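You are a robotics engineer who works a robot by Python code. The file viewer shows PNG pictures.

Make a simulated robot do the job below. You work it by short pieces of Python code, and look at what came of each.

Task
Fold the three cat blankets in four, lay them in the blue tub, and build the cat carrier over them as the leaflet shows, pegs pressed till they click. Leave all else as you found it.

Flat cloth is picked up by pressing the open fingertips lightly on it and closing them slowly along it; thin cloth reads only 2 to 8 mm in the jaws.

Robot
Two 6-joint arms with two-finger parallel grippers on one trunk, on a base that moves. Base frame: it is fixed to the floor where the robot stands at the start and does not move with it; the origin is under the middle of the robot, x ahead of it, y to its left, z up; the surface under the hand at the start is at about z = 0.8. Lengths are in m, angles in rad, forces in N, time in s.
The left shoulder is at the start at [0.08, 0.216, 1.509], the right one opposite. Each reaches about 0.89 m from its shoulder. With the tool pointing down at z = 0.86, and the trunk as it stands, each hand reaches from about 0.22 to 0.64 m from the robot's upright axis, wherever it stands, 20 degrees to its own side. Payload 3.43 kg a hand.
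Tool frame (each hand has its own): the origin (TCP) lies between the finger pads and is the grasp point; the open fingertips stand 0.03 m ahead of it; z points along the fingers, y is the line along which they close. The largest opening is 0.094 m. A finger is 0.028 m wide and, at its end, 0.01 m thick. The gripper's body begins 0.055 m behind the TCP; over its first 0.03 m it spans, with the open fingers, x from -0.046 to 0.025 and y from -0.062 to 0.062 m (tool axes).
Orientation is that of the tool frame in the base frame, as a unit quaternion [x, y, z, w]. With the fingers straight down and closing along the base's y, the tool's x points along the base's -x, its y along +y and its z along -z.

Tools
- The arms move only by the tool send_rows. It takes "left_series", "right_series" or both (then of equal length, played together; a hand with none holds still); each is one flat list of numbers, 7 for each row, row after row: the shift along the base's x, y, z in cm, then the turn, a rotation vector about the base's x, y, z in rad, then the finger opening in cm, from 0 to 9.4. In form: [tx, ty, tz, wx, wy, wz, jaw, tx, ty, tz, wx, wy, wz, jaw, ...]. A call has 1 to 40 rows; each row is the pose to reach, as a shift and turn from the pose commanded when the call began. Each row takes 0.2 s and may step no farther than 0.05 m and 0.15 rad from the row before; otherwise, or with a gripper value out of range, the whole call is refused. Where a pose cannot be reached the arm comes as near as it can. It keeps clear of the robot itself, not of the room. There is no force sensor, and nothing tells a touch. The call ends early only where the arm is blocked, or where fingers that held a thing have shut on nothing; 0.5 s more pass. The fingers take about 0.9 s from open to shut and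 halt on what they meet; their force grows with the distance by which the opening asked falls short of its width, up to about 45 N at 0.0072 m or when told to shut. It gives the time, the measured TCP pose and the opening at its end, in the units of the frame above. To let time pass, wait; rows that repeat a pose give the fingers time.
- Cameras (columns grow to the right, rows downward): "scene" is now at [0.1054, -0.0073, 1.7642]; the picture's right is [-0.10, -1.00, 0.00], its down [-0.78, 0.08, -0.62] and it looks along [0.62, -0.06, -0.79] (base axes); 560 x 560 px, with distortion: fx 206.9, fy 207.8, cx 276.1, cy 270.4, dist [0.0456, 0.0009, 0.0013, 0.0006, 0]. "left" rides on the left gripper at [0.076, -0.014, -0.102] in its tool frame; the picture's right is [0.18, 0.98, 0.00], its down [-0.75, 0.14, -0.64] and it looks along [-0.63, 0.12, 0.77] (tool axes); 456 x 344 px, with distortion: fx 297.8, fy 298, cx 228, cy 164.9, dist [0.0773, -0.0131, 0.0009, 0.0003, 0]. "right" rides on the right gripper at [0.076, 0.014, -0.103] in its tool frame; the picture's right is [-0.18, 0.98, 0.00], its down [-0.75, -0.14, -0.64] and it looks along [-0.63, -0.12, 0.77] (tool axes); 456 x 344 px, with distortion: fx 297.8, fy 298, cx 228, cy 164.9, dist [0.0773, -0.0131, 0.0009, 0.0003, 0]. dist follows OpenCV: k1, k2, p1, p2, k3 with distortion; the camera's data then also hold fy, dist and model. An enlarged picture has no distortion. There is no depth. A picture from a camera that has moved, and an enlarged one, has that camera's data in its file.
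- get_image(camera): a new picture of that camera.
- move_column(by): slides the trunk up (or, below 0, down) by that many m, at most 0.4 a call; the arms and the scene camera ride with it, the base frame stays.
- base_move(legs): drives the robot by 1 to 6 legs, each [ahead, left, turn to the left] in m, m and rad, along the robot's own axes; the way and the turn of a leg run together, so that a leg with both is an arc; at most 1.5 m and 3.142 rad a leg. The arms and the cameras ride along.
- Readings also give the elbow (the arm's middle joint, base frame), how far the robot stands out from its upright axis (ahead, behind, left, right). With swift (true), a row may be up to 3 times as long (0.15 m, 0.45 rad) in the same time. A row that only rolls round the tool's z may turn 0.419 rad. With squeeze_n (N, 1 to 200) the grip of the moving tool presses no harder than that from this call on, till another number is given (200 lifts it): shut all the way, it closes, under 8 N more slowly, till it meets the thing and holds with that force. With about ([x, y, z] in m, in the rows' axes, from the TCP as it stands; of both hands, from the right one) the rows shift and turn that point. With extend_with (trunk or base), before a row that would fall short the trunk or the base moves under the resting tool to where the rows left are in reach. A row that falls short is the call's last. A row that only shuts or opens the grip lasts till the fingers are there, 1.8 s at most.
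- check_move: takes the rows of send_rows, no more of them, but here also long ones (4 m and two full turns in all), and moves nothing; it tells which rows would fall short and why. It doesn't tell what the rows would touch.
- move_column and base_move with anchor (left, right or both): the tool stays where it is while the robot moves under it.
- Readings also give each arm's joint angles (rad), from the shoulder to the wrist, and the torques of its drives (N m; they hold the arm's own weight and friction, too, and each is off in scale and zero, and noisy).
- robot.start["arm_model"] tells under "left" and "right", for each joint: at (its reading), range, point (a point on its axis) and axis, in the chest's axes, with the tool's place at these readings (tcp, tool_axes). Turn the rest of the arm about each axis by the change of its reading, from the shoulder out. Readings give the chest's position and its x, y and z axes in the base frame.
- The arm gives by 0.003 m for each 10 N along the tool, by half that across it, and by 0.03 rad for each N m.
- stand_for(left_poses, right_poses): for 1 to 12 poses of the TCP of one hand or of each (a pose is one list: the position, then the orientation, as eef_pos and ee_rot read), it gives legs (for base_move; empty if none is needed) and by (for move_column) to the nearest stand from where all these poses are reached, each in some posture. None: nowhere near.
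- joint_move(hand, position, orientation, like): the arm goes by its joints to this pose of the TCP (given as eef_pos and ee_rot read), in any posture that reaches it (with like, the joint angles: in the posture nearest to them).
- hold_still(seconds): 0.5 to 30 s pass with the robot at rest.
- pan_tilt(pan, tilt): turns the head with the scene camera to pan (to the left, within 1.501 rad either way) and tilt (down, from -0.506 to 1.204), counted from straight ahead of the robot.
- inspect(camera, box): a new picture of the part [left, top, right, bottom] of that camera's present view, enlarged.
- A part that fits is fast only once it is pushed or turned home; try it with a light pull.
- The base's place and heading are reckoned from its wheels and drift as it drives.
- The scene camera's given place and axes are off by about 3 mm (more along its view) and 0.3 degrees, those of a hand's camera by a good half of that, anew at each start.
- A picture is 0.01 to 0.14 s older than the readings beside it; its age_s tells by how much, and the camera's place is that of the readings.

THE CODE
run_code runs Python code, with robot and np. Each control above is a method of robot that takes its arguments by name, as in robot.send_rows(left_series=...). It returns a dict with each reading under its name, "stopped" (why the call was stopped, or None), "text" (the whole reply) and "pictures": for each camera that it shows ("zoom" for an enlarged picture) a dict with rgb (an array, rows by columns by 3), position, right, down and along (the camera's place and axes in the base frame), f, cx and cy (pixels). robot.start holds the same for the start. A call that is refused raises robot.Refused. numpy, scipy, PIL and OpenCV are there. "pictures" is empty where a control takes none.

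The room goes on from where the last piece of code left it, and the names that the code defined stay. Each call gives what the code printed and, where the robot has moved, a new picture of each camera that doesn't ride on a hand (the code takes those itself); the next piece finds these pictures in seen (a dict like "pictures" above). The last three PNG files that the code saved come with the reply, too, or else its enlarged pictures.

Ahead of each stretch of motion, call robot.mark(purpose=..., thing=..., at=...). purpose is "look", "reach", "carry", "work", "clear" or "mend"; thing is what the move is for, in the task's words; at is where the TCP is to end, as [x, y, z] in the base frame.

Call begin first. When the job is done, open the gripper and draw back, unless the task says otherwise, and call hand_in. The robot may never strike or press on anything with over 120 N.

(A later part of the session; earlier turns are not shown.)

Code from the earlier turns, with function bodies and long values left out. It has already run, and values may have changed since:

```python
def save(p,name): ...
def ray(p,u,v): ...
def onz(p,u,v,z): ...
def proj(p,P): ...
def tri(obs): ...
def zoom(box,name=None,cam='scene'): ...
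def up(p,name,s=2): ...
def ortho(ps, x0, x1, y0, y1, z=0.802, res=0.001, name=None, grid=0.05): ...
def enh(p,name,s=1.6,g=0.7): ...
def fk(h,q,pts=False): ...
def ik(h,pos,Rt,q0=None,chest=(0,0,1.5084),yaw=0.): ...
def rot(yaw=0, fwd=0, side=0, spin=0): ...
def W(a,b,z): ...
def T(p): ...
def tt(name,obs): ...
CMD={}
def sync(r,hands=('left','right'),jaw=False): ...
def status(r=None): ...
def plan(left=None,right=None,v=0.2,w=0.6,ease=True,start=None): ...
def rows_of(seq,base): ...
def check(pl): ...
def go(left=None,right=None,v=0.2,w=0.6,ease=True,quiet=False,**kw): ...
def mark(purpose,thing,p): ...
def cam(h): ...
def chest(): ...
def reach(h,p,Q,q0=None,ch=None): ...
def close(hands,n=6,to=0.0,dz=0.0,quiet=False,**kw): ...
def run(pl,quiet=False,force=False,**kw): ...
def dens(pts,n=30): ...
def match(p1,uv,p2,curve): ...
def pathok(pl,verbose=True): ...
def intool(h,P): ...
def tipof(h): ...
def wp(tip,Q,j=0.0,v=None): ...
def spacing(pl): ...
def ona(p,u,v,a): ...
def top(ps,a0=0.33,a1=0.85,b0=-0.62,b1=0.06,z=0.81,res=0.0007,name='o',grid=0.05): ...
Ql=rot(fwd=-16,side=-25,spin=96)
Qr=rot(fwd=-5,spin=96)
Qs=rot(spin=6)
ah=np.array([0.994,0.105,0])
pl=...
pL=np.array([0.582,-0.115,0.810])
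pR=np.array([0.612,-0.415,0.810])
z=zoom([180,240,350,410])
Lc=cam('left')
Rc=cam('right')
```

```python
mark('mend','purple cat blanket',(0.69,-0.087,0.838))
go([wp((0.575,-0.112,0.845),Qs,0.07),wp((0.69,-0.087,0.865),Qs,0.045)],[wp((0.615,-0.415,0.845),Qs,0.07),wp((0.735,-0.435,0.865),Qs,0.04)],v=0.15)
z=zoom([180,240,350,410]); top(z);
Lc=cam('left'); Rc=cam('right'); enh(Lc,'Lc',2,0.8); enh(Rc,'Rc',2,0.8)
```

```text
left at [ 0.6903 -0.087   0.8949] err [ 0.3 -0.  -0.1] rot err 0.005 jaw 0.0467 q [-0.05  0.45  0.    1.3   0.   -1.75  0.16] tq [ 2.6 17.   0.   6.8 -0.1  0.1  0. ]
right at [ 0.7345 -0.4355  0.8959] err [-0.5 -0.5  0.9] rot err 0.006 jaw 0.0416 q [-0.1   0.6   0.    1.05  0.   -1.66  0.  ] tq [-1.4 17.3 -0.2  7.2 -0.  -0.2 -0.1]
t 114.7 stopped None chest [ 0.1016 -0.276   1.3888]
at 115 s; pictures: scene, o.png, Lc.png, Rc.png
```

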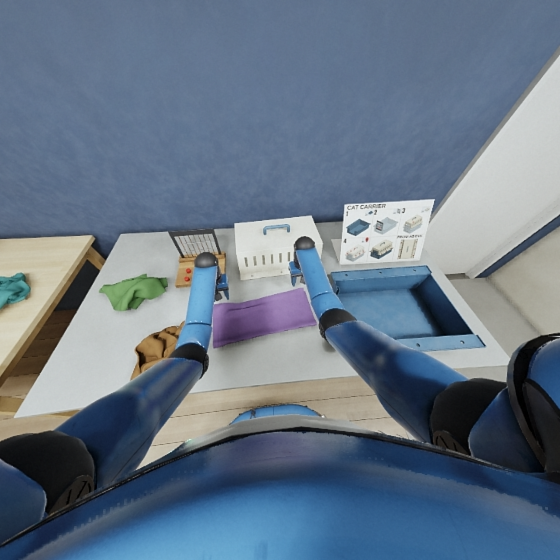

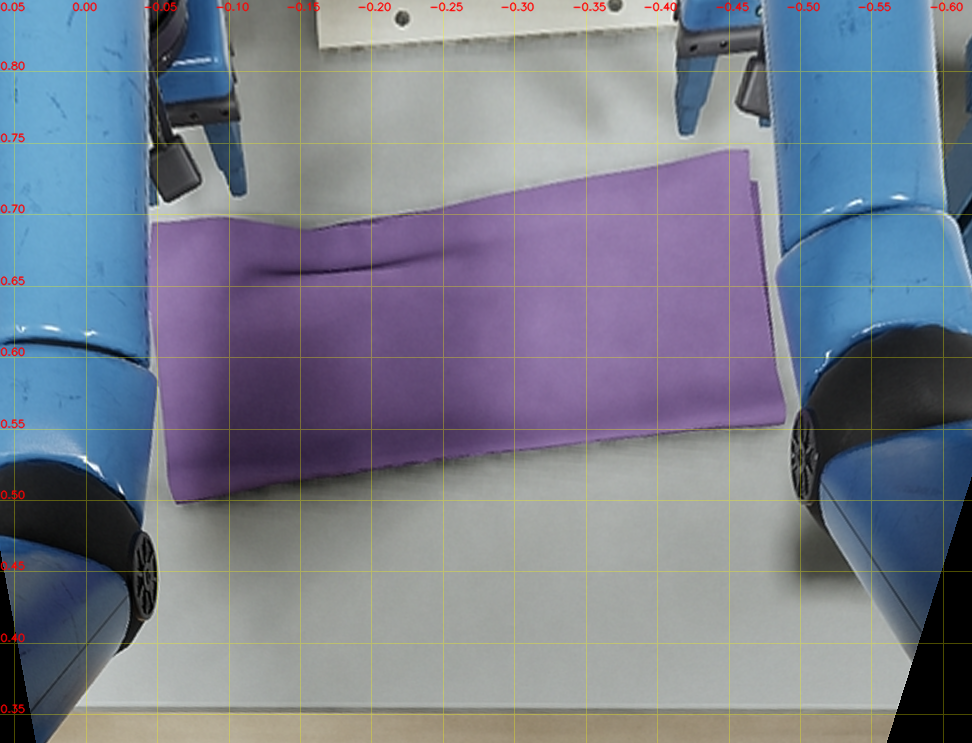

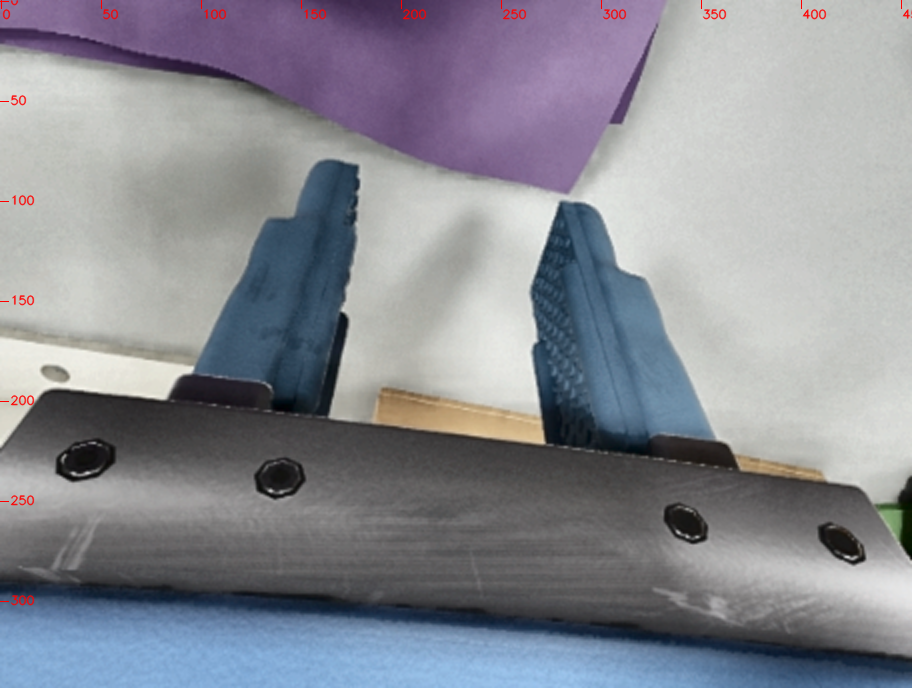

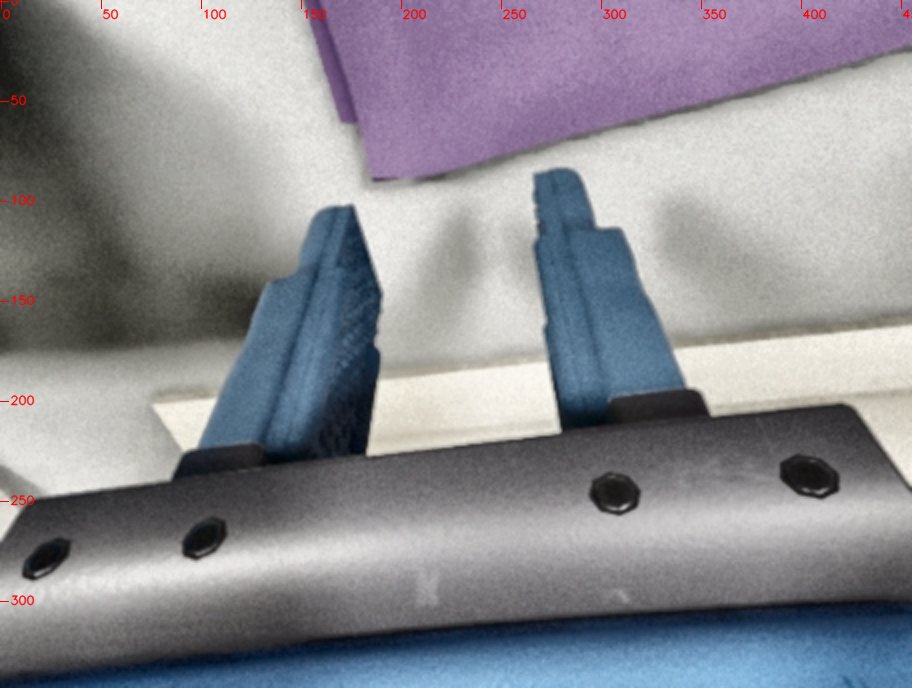

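```python
def P(p,u,v,z=0.807): return T(onz(p,u,v,z))
for n,uv in dict(topL=(284,96),botL=(311,62),e1=(200,78),e2=(120,39),bot=(0,25)).items(): print(n,P(Lc,*uv))
for n,uv in dict(topR=(185,90),botR=(170,61),e1=(230,86),e2=(300,66),e3=(450,24)).items(): print(n,P(Rc,*uv))
```

```text
topL [ 0.6976 -0.0448  0.807 ]
botL [ 0.6711 -0.0379  0.807 ]
e1 [ 0.7017 -0.1036  0.807 ]
e2 [ 0.6923 -0.1555  0.807 ]
bot [ 0.7058 -0.2211  0.807 ]
topR [ 0.7476 -0.4668  0.807 ]
botR [ 0.7272 -0.4727  0.807 ]
e1 [ 0.7472 -0.4357  0.807 ]
e2 [ 0.7377 -0.3893  0.807 ]
e3 [ 0.7219 -0.3055  0.807 ]
at 115 s; pictures: none, as the robot has not moved
```

```python
lf=np.array([-0.105,0.994,0])
gL=np.array([0.699,-0.081,0.8055]); gR=np.array([0.741,-0.433,0.8055])
mark('mend','purple cat blanket',gL+[0,0,0.03])
go([wp(gL+[0,0,0.015],Qs,0.045),wp(gL,Qs,0.045,0.03)],[wp(gR+[0,0,0.015],Qs,0.04),wp(gR,Qs,0.04,0.03)],v=0.1)
def pinch(shift,n=7,quiet=False,dz=0):
    pl={}
    for h,s in shift.items():
        p,Q,j=CMD[h]
        pl[h]=[[p+np.array(s)*min(1,(i+1)/n)+[0,0,dz],Q,j*max(0,1-(i+1)/n)] for i in range(n+2)]
    return run(pl,quiet)
pinch({'left':-0.017*lf,'right':0.015*lf})
Lc=cam('left'); Rc=cam('right'); enh(Lc,'Lc',1.6,0.8); enh(Rc,'Rc',1.6,0.8)
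```

```text
left at [ 0.6987 -0.0811  0.8356] err [-0.3 -0.1  0.1] rot err 0.010 jaw 0.0437 q [-0.04  0.48  0.    1.07  0.   -1.54  0.15] tq [ 2.7 17.  -0.3  6.  -0.1  0.1  0. ]
right at [ 0.741  -0.4326  0.8367] err [0.  0.4 1.2] rot err 0.007 jaw 0.0389 q [-0.1   0.68  0.    0.74  0.   -1.41  0.  ] tq [-0.6 17.  -0.7  6.4 -0.   0.  -0.1]
t 116.7 stopped None chest [ 0.1015 -0.276   1.3889]
left at [ 0.7005 -0.0974  0.8362] err [-0.3  0.4  0.7] rot err 0.010 jaw 0.0057 q [-0.07  0.49  0.    1.06  0.   -1.54  0.18] tq [ 2.6 16.4  0.   6.2  0.   0.2  0. ]
right at [ 0.7392 -0.4179  0.8365] err [-0.2  0.2  1. ] rot err 0.005 jaw 0.0051 q [-0.13  0.67  0.    0.75  0.   -1.41  0.03] tq [-1.2 17.3 -0.9  6.2  0.1  0.  -0.1]
t 118.6 stopped None chest [ 0.1016 -0.2759  1.3888]
at 119 s; pictures: scene, Lc.png, Rc.png
```

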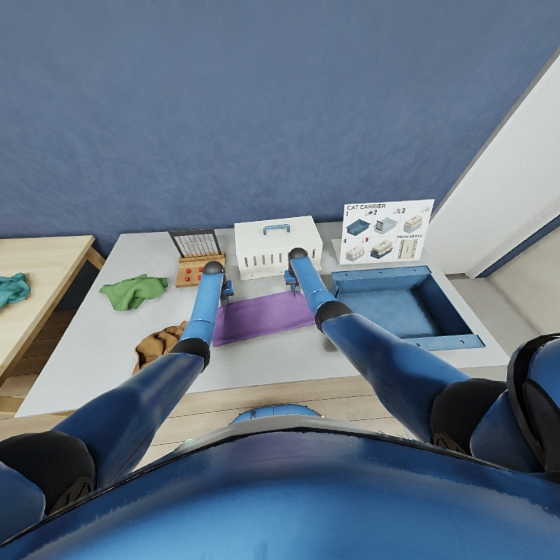

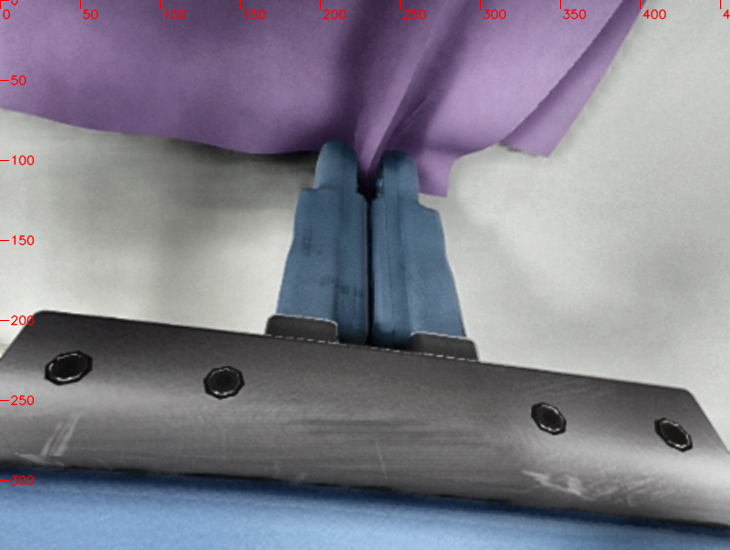

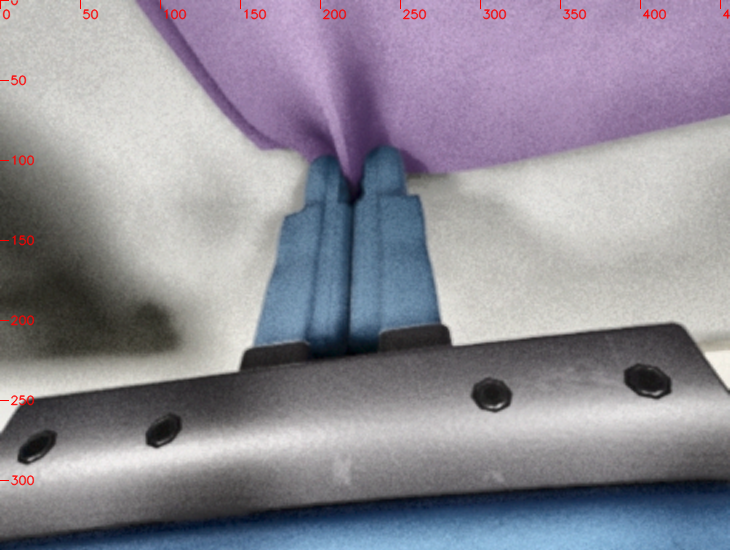

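```python
tL=tipof('left'); tR=tipof('right'); up_=np.array([0,0,1.])
mark('mend','purple cat blanket',tL-0.027*ah+[0,0,0.04])
go([wp(tL-0.02*ah+0.04*up_,Qs),wp(tL-0.055*ah+0.075*up_,Qs),wp(tL-0.032*ah+0.03*up_,Qs),wp(tL-0.027*ah+0.009*up_,Qs,0,0.05)],
   [wp(tR-0.02*ah+0.04*up_,Qs),wp(tR-0.05*ah+0.075*up_,Qs),wp(tR-0.027*ah+0.03*up_,Qs),wp(tR-0.022*ah+0.009*up_,Qs,0,0.05)],v=0.09)
tL=tipof('left'); tR=tipof('right')
mark('clear','purple cat blanket',tL+[0,0,0.09])
go([wp(tL+0.015*lf+0.003*up_,Qs,0.04),wp(tL+0.018*lf+0.04*up_,Qs,0.045),wp((0.63,-0.05,0.89),rot(spin=7),0.065)],[wp(tR-0.013*lf+0.003*up_,Qs,0.036),wp(tR-0.016*lf+0.04*up_,Qs,0.04),wp((0.66,-0.50,0.93),rot(fwd=12,spin=6),0.06)],v=0.13)
z=zoom([180,240,350,410]); top(z);
Lc=cam('left'); enh(Lc,'Lc',1.6,0.8)
```

```text
left at [ 0.6737 -0.101   0.8449] err [-0.2 -0.3  0.4] rot err 0.011 jaw 0.0035 q [-0.08  0.39  0.    1.23  0.   -1.62  0.19] tq [ 2.4 14.5 -0.2  6.2 -0.   0.   0. ]
right at [ 0.7173 -0.4204  0.8451] err [-0.2  0.   0.6] rot err 0.006 jaw 0.0051 q [-0.13  0.56  0.    0.97  0.   -1.52  0.03] tq [-1.2 16.6 -0.3  7.4  0.  -0.1 -0. ]
t 121.7 stopped None chest [ 0.1018 -0.2761  1.3889]
left at [ 0.6299 -0.0499  0.9201] err [-0.1  0.1  0.1] rot err 0.006 jaw 0.0637 q [ 0.02  0.28  0.    1.64  0.   -1.92  0.1 ] tq [ 2.4 14.3  0.   6.3 -0.2  0.2  0. ]
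right at [ 0.6535 -0.4994  0.9596] err [-0.2  0.6  0.3] rot err 0.006 jaw 0.0594 q [ 0.02  0.26  0.    1.79  0.   -1.83 -0.12] tq [-1.1 12.8 -0.6  6.8 -0.1  0.1  0. ]
t 124.3 stopped None chest [ 0.102  -0.2761  1.3888]
at 124 s; pictures: scene, o.png, Lc.png
```

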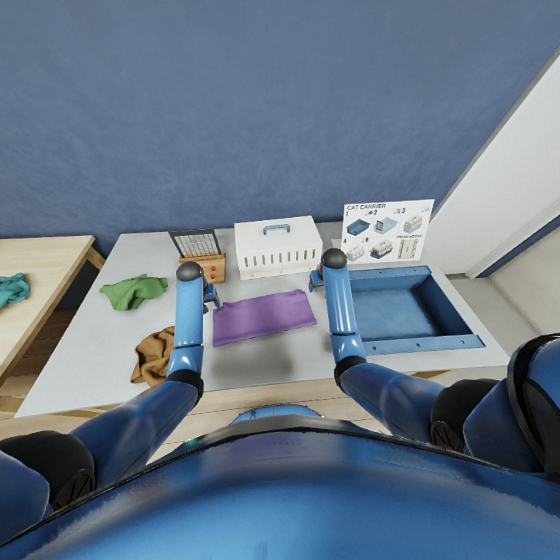

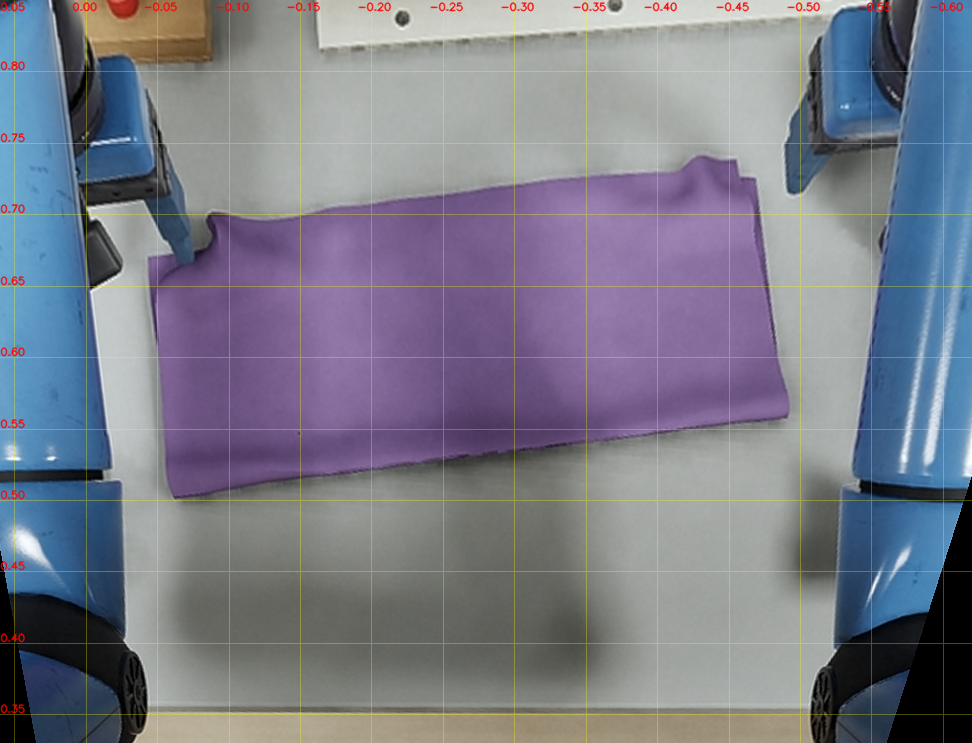

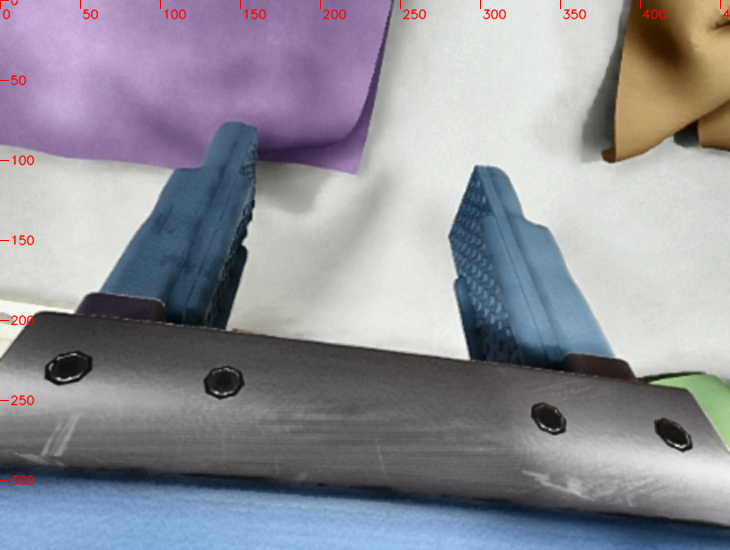

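```python
z1=zoom([203,290,253,340]); enh(z1,'z1',1.6,0.7)
z2=zoom([275,275,325,325]); enh(z2,'z2',1.6,0.7)
z3=zoom([60,30,260,150],cam='left'); enh(z3,'z3',1.8,0.7)
```

```text
at 124 s; pictures: z1.png, z2.png, z3.png
```

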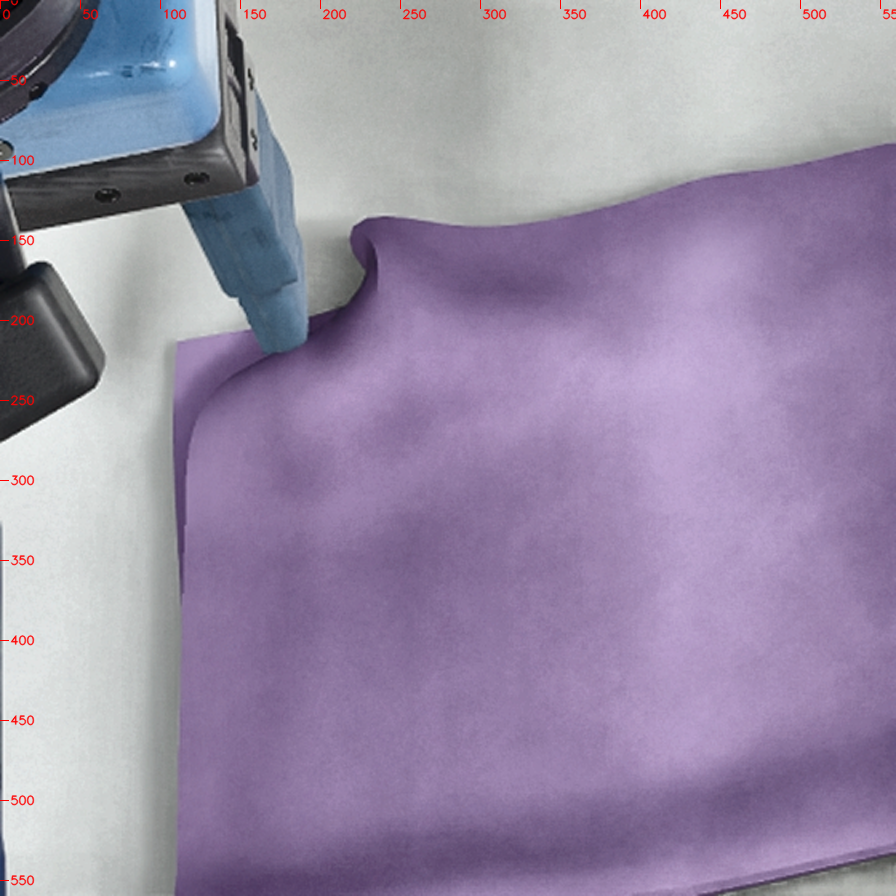

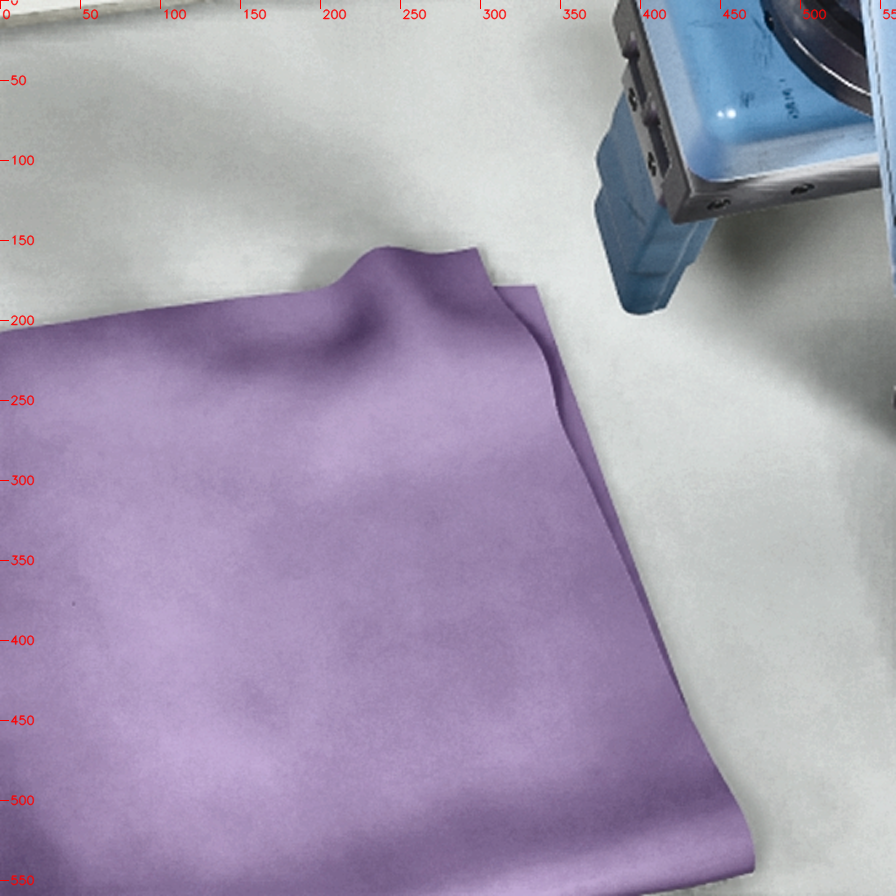

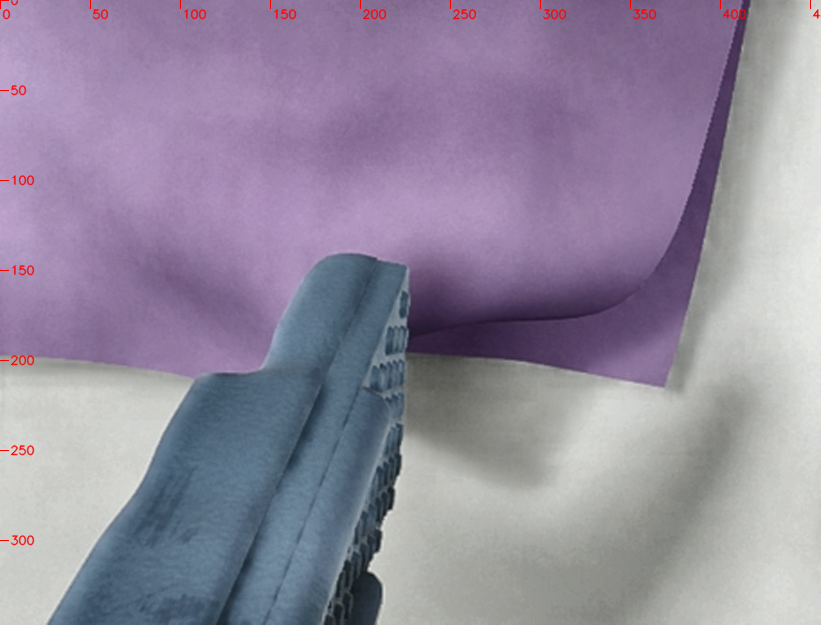

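```python
ZT=0.8025
u=np.array([0.128,-0.992,0]); Q2=rot(spin=7.3)
E=np.array([0.600,-0.052,0]); g=E+0.045*u+[0,0,0.8085]
mark('reach','purple cat blanket left end',g+[0,0,0.03])
go([wp(g+[0,0,0.022],Q2,0.06),wp(g,Q2,0.06,0.035)],v=0.13)
pinch({'left':0.023*u},n=8)
Lc=cam('left'); enh(Lc,'Lc',1.6,0.8)
z=zoom([180,240,350,410]); top(z);
```

```text
left at [ 0.6058 -0.0968  0.8393] err [ 0.  -0.1  0.8] rot err 0.005 jaw 0.0599 q [-0.09  0.19  0.    1.51  0.   -1.7   0.21] tq [ 2.7 12.1 -0.   6.1 -0.1  0.2  0. ]
right at [ 0.6536 -0.4993  0.9596] err [-0.1  0.7  0.3] rot err 0.004 jaw 0.0594 q [ 0.02  0.26  0.    1.78  0.   -1.83 -0.12] tq [-1.3 12.5 -0.8  7.   0.   0.1 -0.1]
t 126.8 stopped None chest [ 0.1018 -0.2761  1.3888]
left at [ 0.6083 -0.1192  0.8394] err [-0.4  0.2  0.9] rot err 0.005 jaw 0.0078 q [-0.14  0.21  0.    1.48 -0.   -1.7   0.27] tq [ 2.3 11.6 -0.2  5.3  0.3  0.3  0.1]
right at [ 0.6534 -0.4992  0.9598] err [-0.4  0.8  0.5] rot err 0.004 jaw 0.0594 q [ 0.02  0.26  0.    1.78  0.   -1.83 -0.12] tq [-1.2 12.8 -0.6  6.8  0.   0.2 -0. ]
t 128.9 stopped None chest [ 0.1014 -0.2759  1.3888]
at 129 s; pictures: scene, Lc.png, o.png
```

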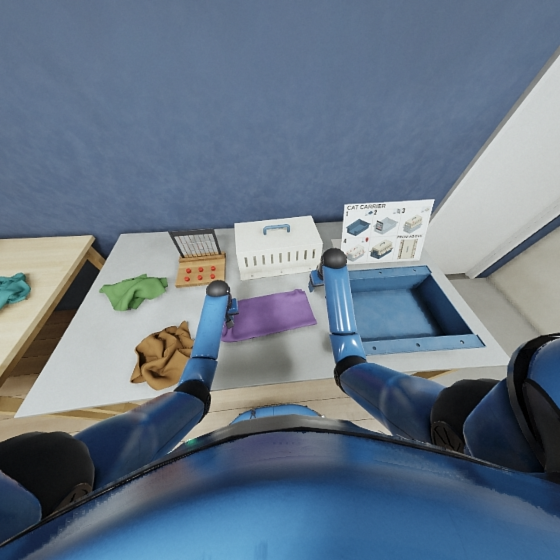

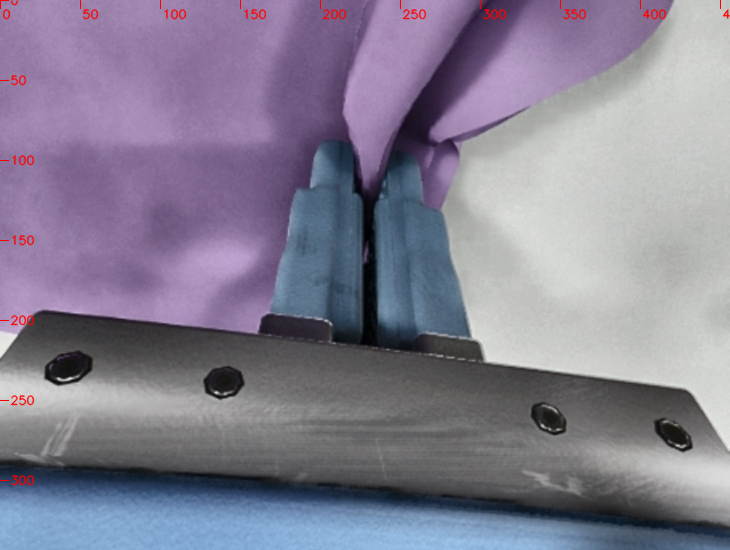

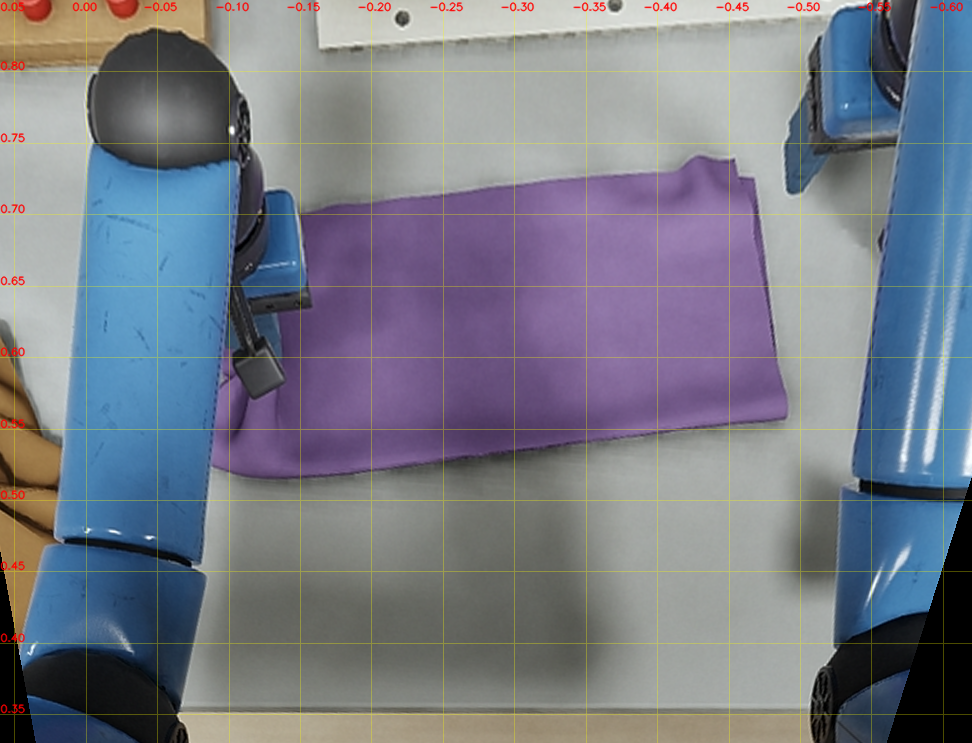

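```python
t0=tipof('left')
mark('work','purple cat blanket',t0+0.27*u+[0,0,0.06])
go([wp(t0+0.008*u+0.035*up_,Q2),wp(t0+0.05*u+0.09*up_,Q2)],v=0.1)
Lc=cam('left'); enh(Lc,'Lc',1.6,0.8)
z=zoom([195,270,295,370]); enh(z,'z',1.6,0.7)
```

```text
left at [ 0.6151 -0.1695  0.9289] err [ 0.  -0.4  0.4] rot err 0.004 jaw 0.0076 q [-0.25  0.29  0.    1.66 -0.   -1.95  0.38] tq [ 2.8 14.5  0.   6.7 -0.1  0.1  0.1]
right at [ 0.6538 -0.4992  0.9596] err [0.  0.8 0.3] rot err 0.004 jaw 0.0594 q [ 0.02  0.26  0.    1.78  0.   -1.83 -0.12] tq [-0.8 12.2 -0.7  6.7  0.   0.3 -0.1]
t 130.9 stopped None chest [ 0.102  -0.2759  1.3888]
at 131 s; pictures: scene, Lc.png, z.png
```

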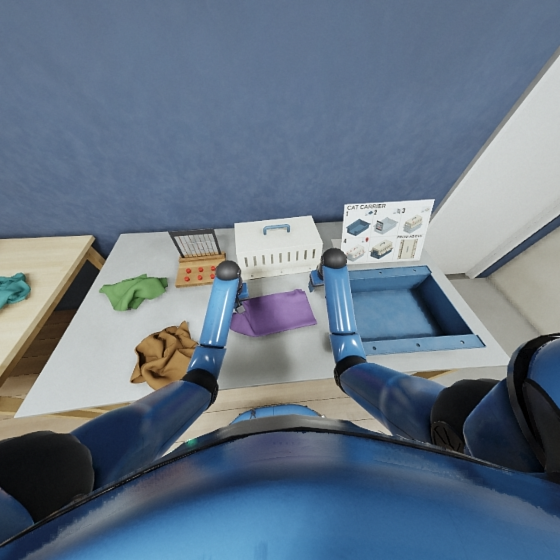

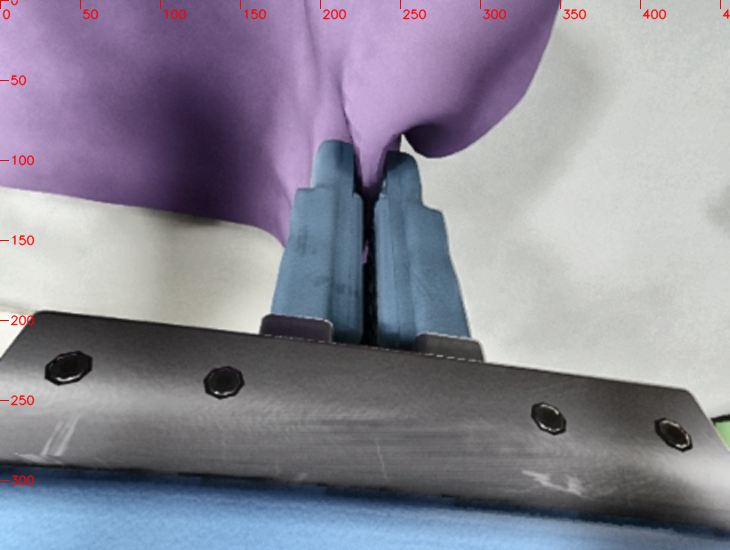

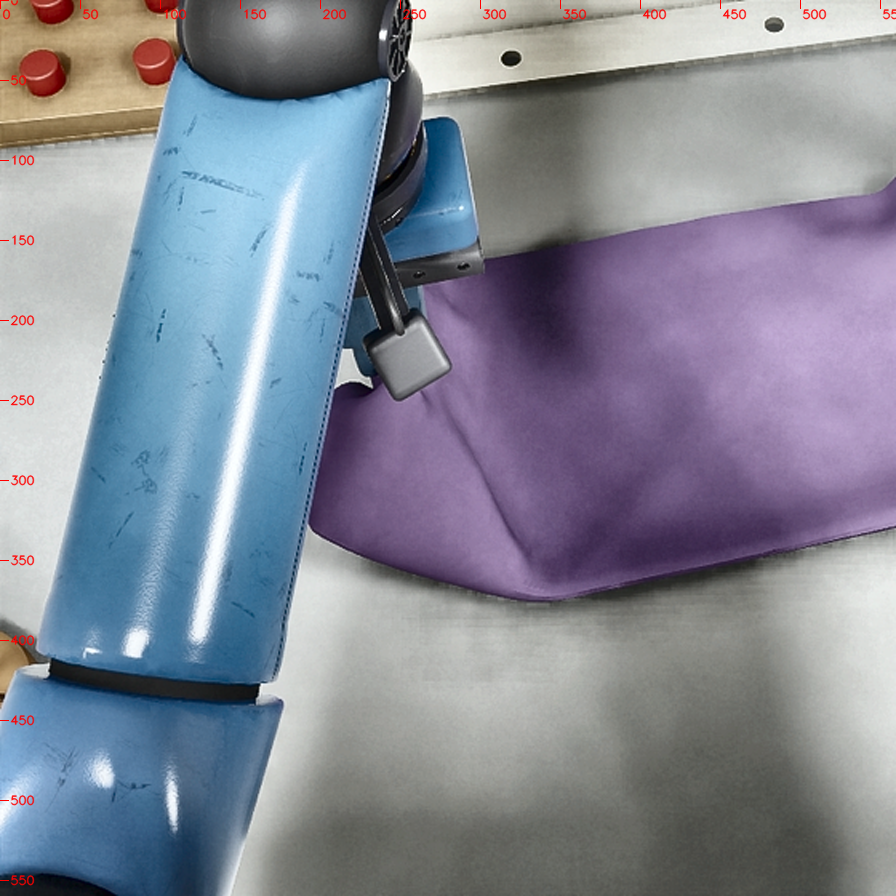

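```python
pl=plan([wp(t0+0.135*u+0.128*up_,rot(spin=7.3,fwd=8)),wp(t0+0.215*u+0.11*up_,rot(spin=7.3,fwd=4)),wp(t0+0.265*u+0.075*up_,rot(spin=7.3))],
        [wp((0.62,-0.56,0.97),rot(fwd=18,spin=6),0.06),wp((0.60,-0.60,0.99),rot(fwd=22,spin=6),0.07),wp((0.59,-0.62,0.995),rot(fwd=25,spin=6),0.07)],v=0.1); pathok(pl)
run(pl)
Lc=cam('left'); enh(Lc,'Lc',1.6,0.8)
z=zoom([230,260,330,360]); enh(z,'z',1.6,0.7); top(z,0.45,0.8,-0.55,-0.15,res=0.0005);
```

```text
left 14 worst 0.0000 end [-0.61  0.63  0.    1.06  0.   -1.69  0.74] min [-0.61  0.29  0.    1.06 -0.06 -1.96  0.38] max [-0.26  0.63  0.    1.71  0.   -1.69  0.74]
right 14 worst 0.0000 end [ 0.4   0.09  0.    2.19  0.17 -1.86 -0.42] min [ 0.03  0.09  0.    1.8   0.01 -1.9  -0.42] max [ 0.4   0.25  0.    2.19  0.17 -1.84 -0.13]
left at [ 0.6428 -0.3826  0.9133] err [ 0.2 -0.3 -0.2] rot err 0.006 jaw 0.0076 q [-0.61  0.62  0.    1.07 -0.   -1.69  0.74] tq [ 2.7 19.4 -0.   6.8 -0.2  0.1  0.1]
right at [ 0.5777 -0.6196  1.0227] err [0.4 0.4 0.5] rot err 0.007 jaw 0.0707 q [ 0.39  0.09  0.    2.19  0.17 -1.86 -0.41] tq [-0.8  9.1 -0.4  6.6  0.1  0.4 -0.1]
t 134.6 stopped None chest [ 0.1021 -0.2762  1.3888]
at 135 s; pictures: scene, Lc.png, z.png, o.png
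```

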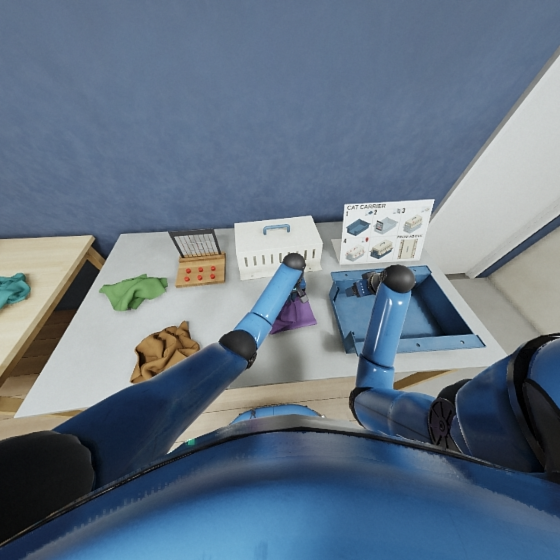

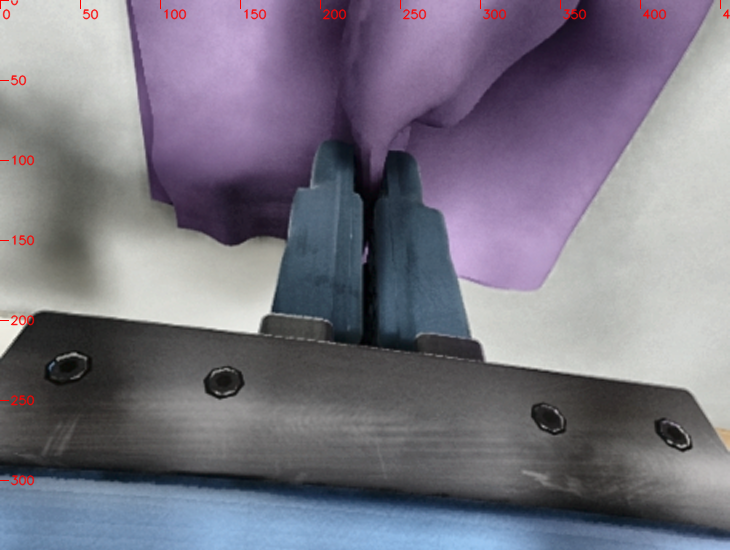

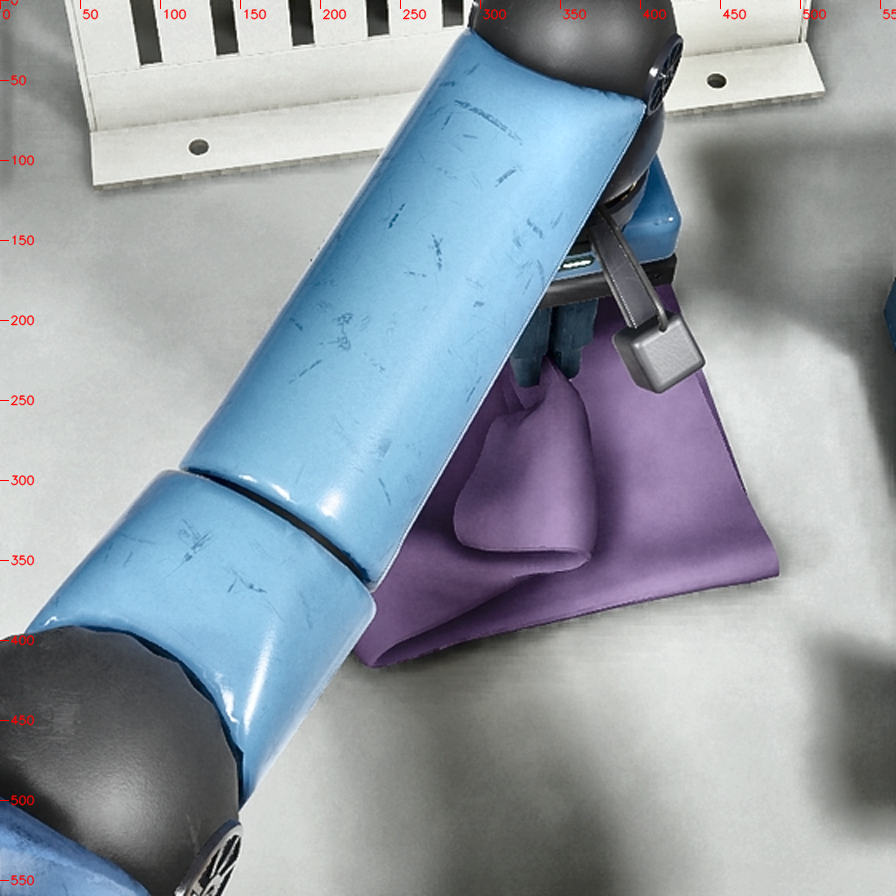

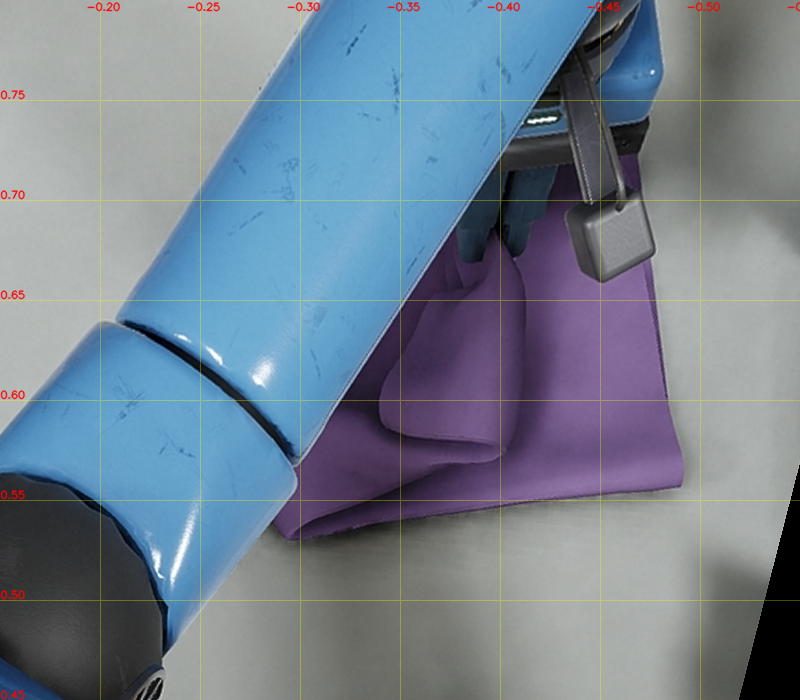

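```python
Rend=np.array([0.655,-0.478,0])
for n,X in dict(farfold=P(Lc,338,178,0.825),farfold2=P(Lc,380,100,0.825),farfold3=P(Lc,440,5,0.825),nearfold=P(z,228,415,0.82),botR=P(Lc,94,125),tip=tipof('left')).items(): print(n,X,'from right end %.3f'%(-(X-Rend)@u))
```

```text
farfold [ 0.7062 -0.2629  0.825 ] from right end 0.207
farfold2 [ 0.6328 -0.2751  0.825 ] from right end 0.204
farfold3 [ 0.5741 -0.2809  0.825 ] from right end 0.206
nearfold [ 0.5281 -0.2913  0.82  ] from right end 0.201
botR [ 0.7293 -0.4693  0.807 ] from right end -0.001
tip [ 0.6426 -0.3823  0.8835] from right end 0.096
at 135 s; pictures: none, as the robot has not moved
```

```python
t1=tipof('left'); t1[2]=0.836; t1=t1-0.002*u
mark('work','purple cat blanket',t1+[0,0,0.03])
go([wp(t1,rot(spin=7.3,side=-3))],v=0.06,quiet=True)
pl=plan([wp(t1+0.02*u,rot(spin=7.3,side=-6),0.045,0.05),wp(t1+0.06*u+0.004*up_,rot(spin=7.3,side=-14),0.05,0.06),wp(t1+0.09*u+0.03*up_,rot(spin=7.3,side=-20),0.05,0.07),wp(t1+0.07*u+0.08*up_,rot(spin=7.3,side=-18,fwd=5),0.05,0.12),wp((0.60,-0.18,0.95),rot(fwd=15),0.06,0.2)]); pathok(pl)
mark('clear','purple cat blanket',(0.60,-0.18,0.98))
run(pl)
z=zoom([240,260,340,360]); enh(z,'z',1.6,0.7); top(z,0.45,0.8,-0.55,-0.15,res=0.0005);
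```

```text
left 22 worst 0.0000 end [-0.32  0.15  0.    1.99 -0.09 -1.89  0.28] min [-0.62  0.15  0.    0.79 -0.09 -1.89  0.28] max [-0.32  0.7   0.    1.99  0.28 -1.33  0.77]
left at [ 0.5913 -0.18    0.9786] err [-0.9 -0.  -0.4] rot err 0.003 jaw 0.0578 q [-0.32  0.14  0.    2.   -0.09 -1.89  0.29] tq [ 2.5 11.1 -0.   6.4 -0.2  0.5  0. ]
right at [ 0.5772 -0.6198  1.0222] err [-0.2  0.2  0. ] rot err 0.007 jaw 0.0707 q [ 0.39  0.08  0.    2.19  0.17 -1.86 -0.41] tq [-1.3  9.1 -0.5  6.8  0.1  0.4 -0.1]
t 141.2 stopped None chest [ 0.1021 -0.2762  1.3888]
at 141 s; pictures: scene, z.png, o.png
```

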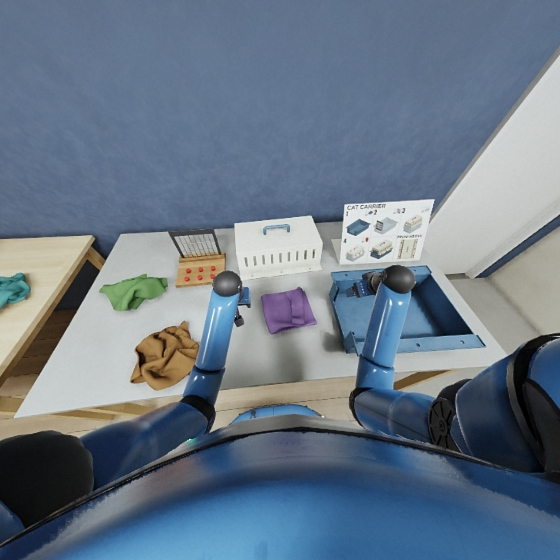

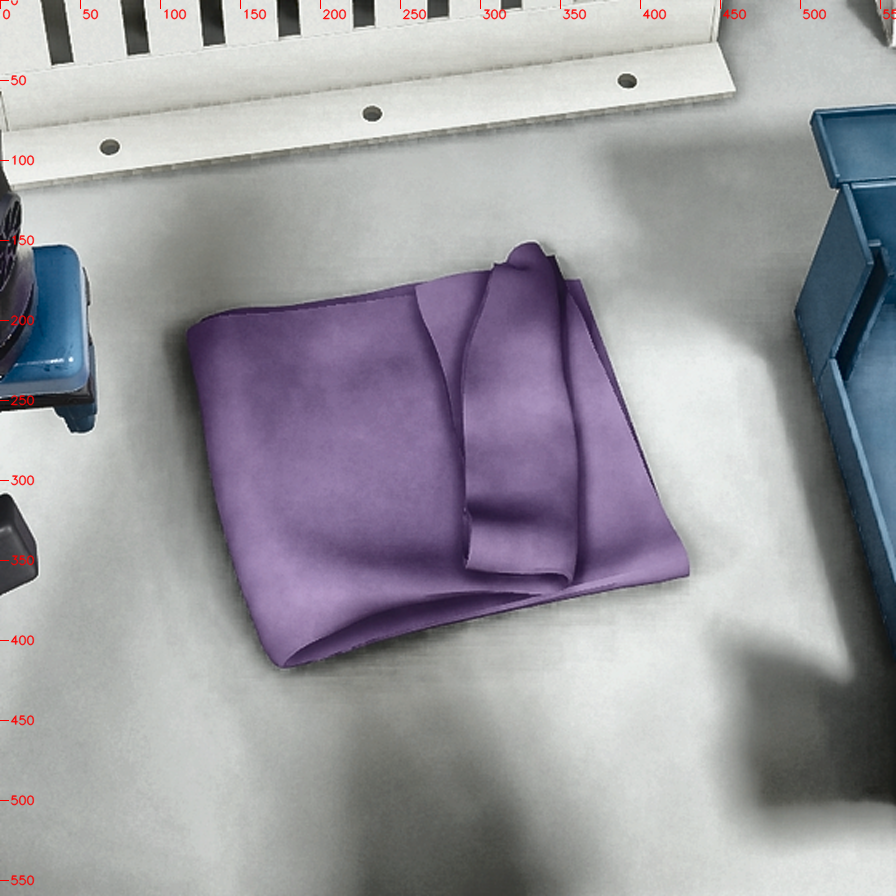

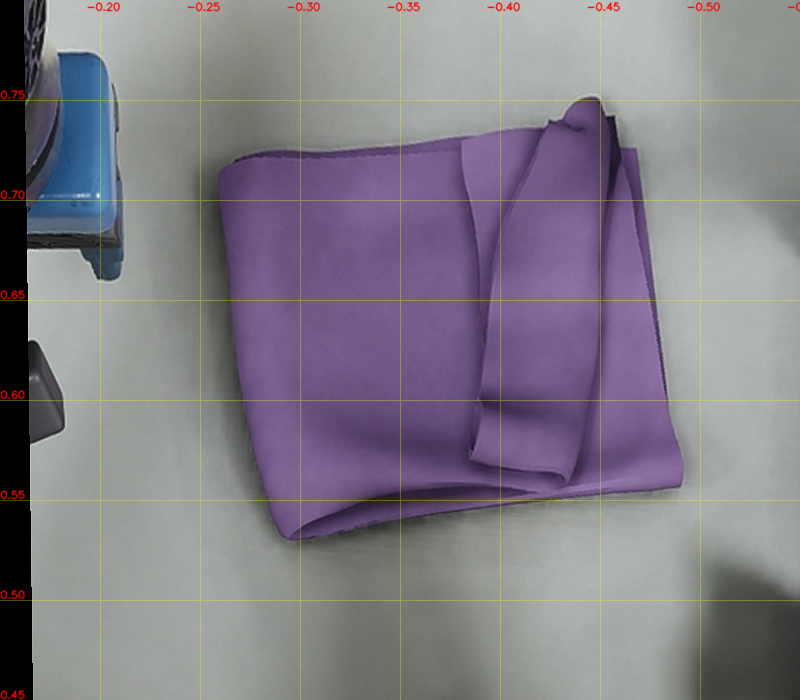

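```python
g=np.array([0.631,-0.320,0.8145])
pl=plan(right=[wp((0.615,-0.44,0.955),rot(fwd=12,spin=7),0.06),wp(g+[0,0,0.045],Q2,0.056),wp(g,Q2,0.056,0.04)],v=0.17); pathok(pl)
pl['left']=None; del pl['left']
mark('reach','folded purple cat blanket',g+[0,0,0.03])
pl=plan([wp((0.56,-0.05,0.96),rot(fwd=18),0.06),wp((0.52,0.02,0.97),rot(fwd=20),0.06),None],[wp((0.615,-0.44,0.955),rot(fwd=12,spin=7),0.06),wp(g+[0,0,0.045],Q2,0.056),wp(g,Q2,0.056,0.04)],v=0.17)
run(pl)
Rb=cam('right')
pinch({'right':0.018*u},n=8)
Rc=cam('right'); enh(Rb,'Rb',1.6,0.8); enh(Rc,'Rc',1.6,0.8)
z=zoom([240,260,340,360]); enh(z,'z',1.6,0.7)
```

```text
right 18 worst 0.0000 end [-0.36  0.36  0.    1.29  0.   -1.65  0.24] min [-0.36  0.09  0.    1.29 -0.04 -1.95 -0.4 ] max [ 0.37  0.36  0.    2.19  0.16 -1.65  0.24]
left at [0.5093 0.02   0.9983] err [-0.4  0.   0.1] rot err 0.006 jaw 0.0578 q [ 0.3  -0.11  0.    2.34  0.11 -1.9  -0.25] tq [ 2.6  6.5 -0.   6.1  0.   0.5  0.1]
right at [ 0.6315 -0.3191  0.8457] err [0.5 0.9 1.2] rot err 0.000 jaw 0.0559 q [-0.36  0.36  0.    1.29  0.   -1.65  0.24] tq [-1.  12.6 -0.4  6.3  0.   0.  -0. ]
t 145.5 stopped None chest [ 0.1014 -0.2758  1.3889]
left at [0.509  0.0204 0.9981] err [-0.8  0.4 -0.1] rot err 0.006 jaw 0.0578 q [ 0.3  -0.11  0.    2.34  0.11 -1.89 -0.25] tq [ 2.8  6.5 -0.   6.3  0.   0.5  0. ]
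right at [ 0.634  -0.3359  0.8476] err [0.7 2.  3.1] rot err 0.004 jaw 0.0146 q [-0.33  0.35  0.    1.32  0.   -1.66  0.2 ] tq [ 0.1 10.5 -0.5  5.2 -0.4 -0.2 -0.1]
t 148.0 stopped None chest [ 0.1011 -0.2755  1.3889]
at 148 s; pictures: scene, Rb.png, Rc.png, z.png
```

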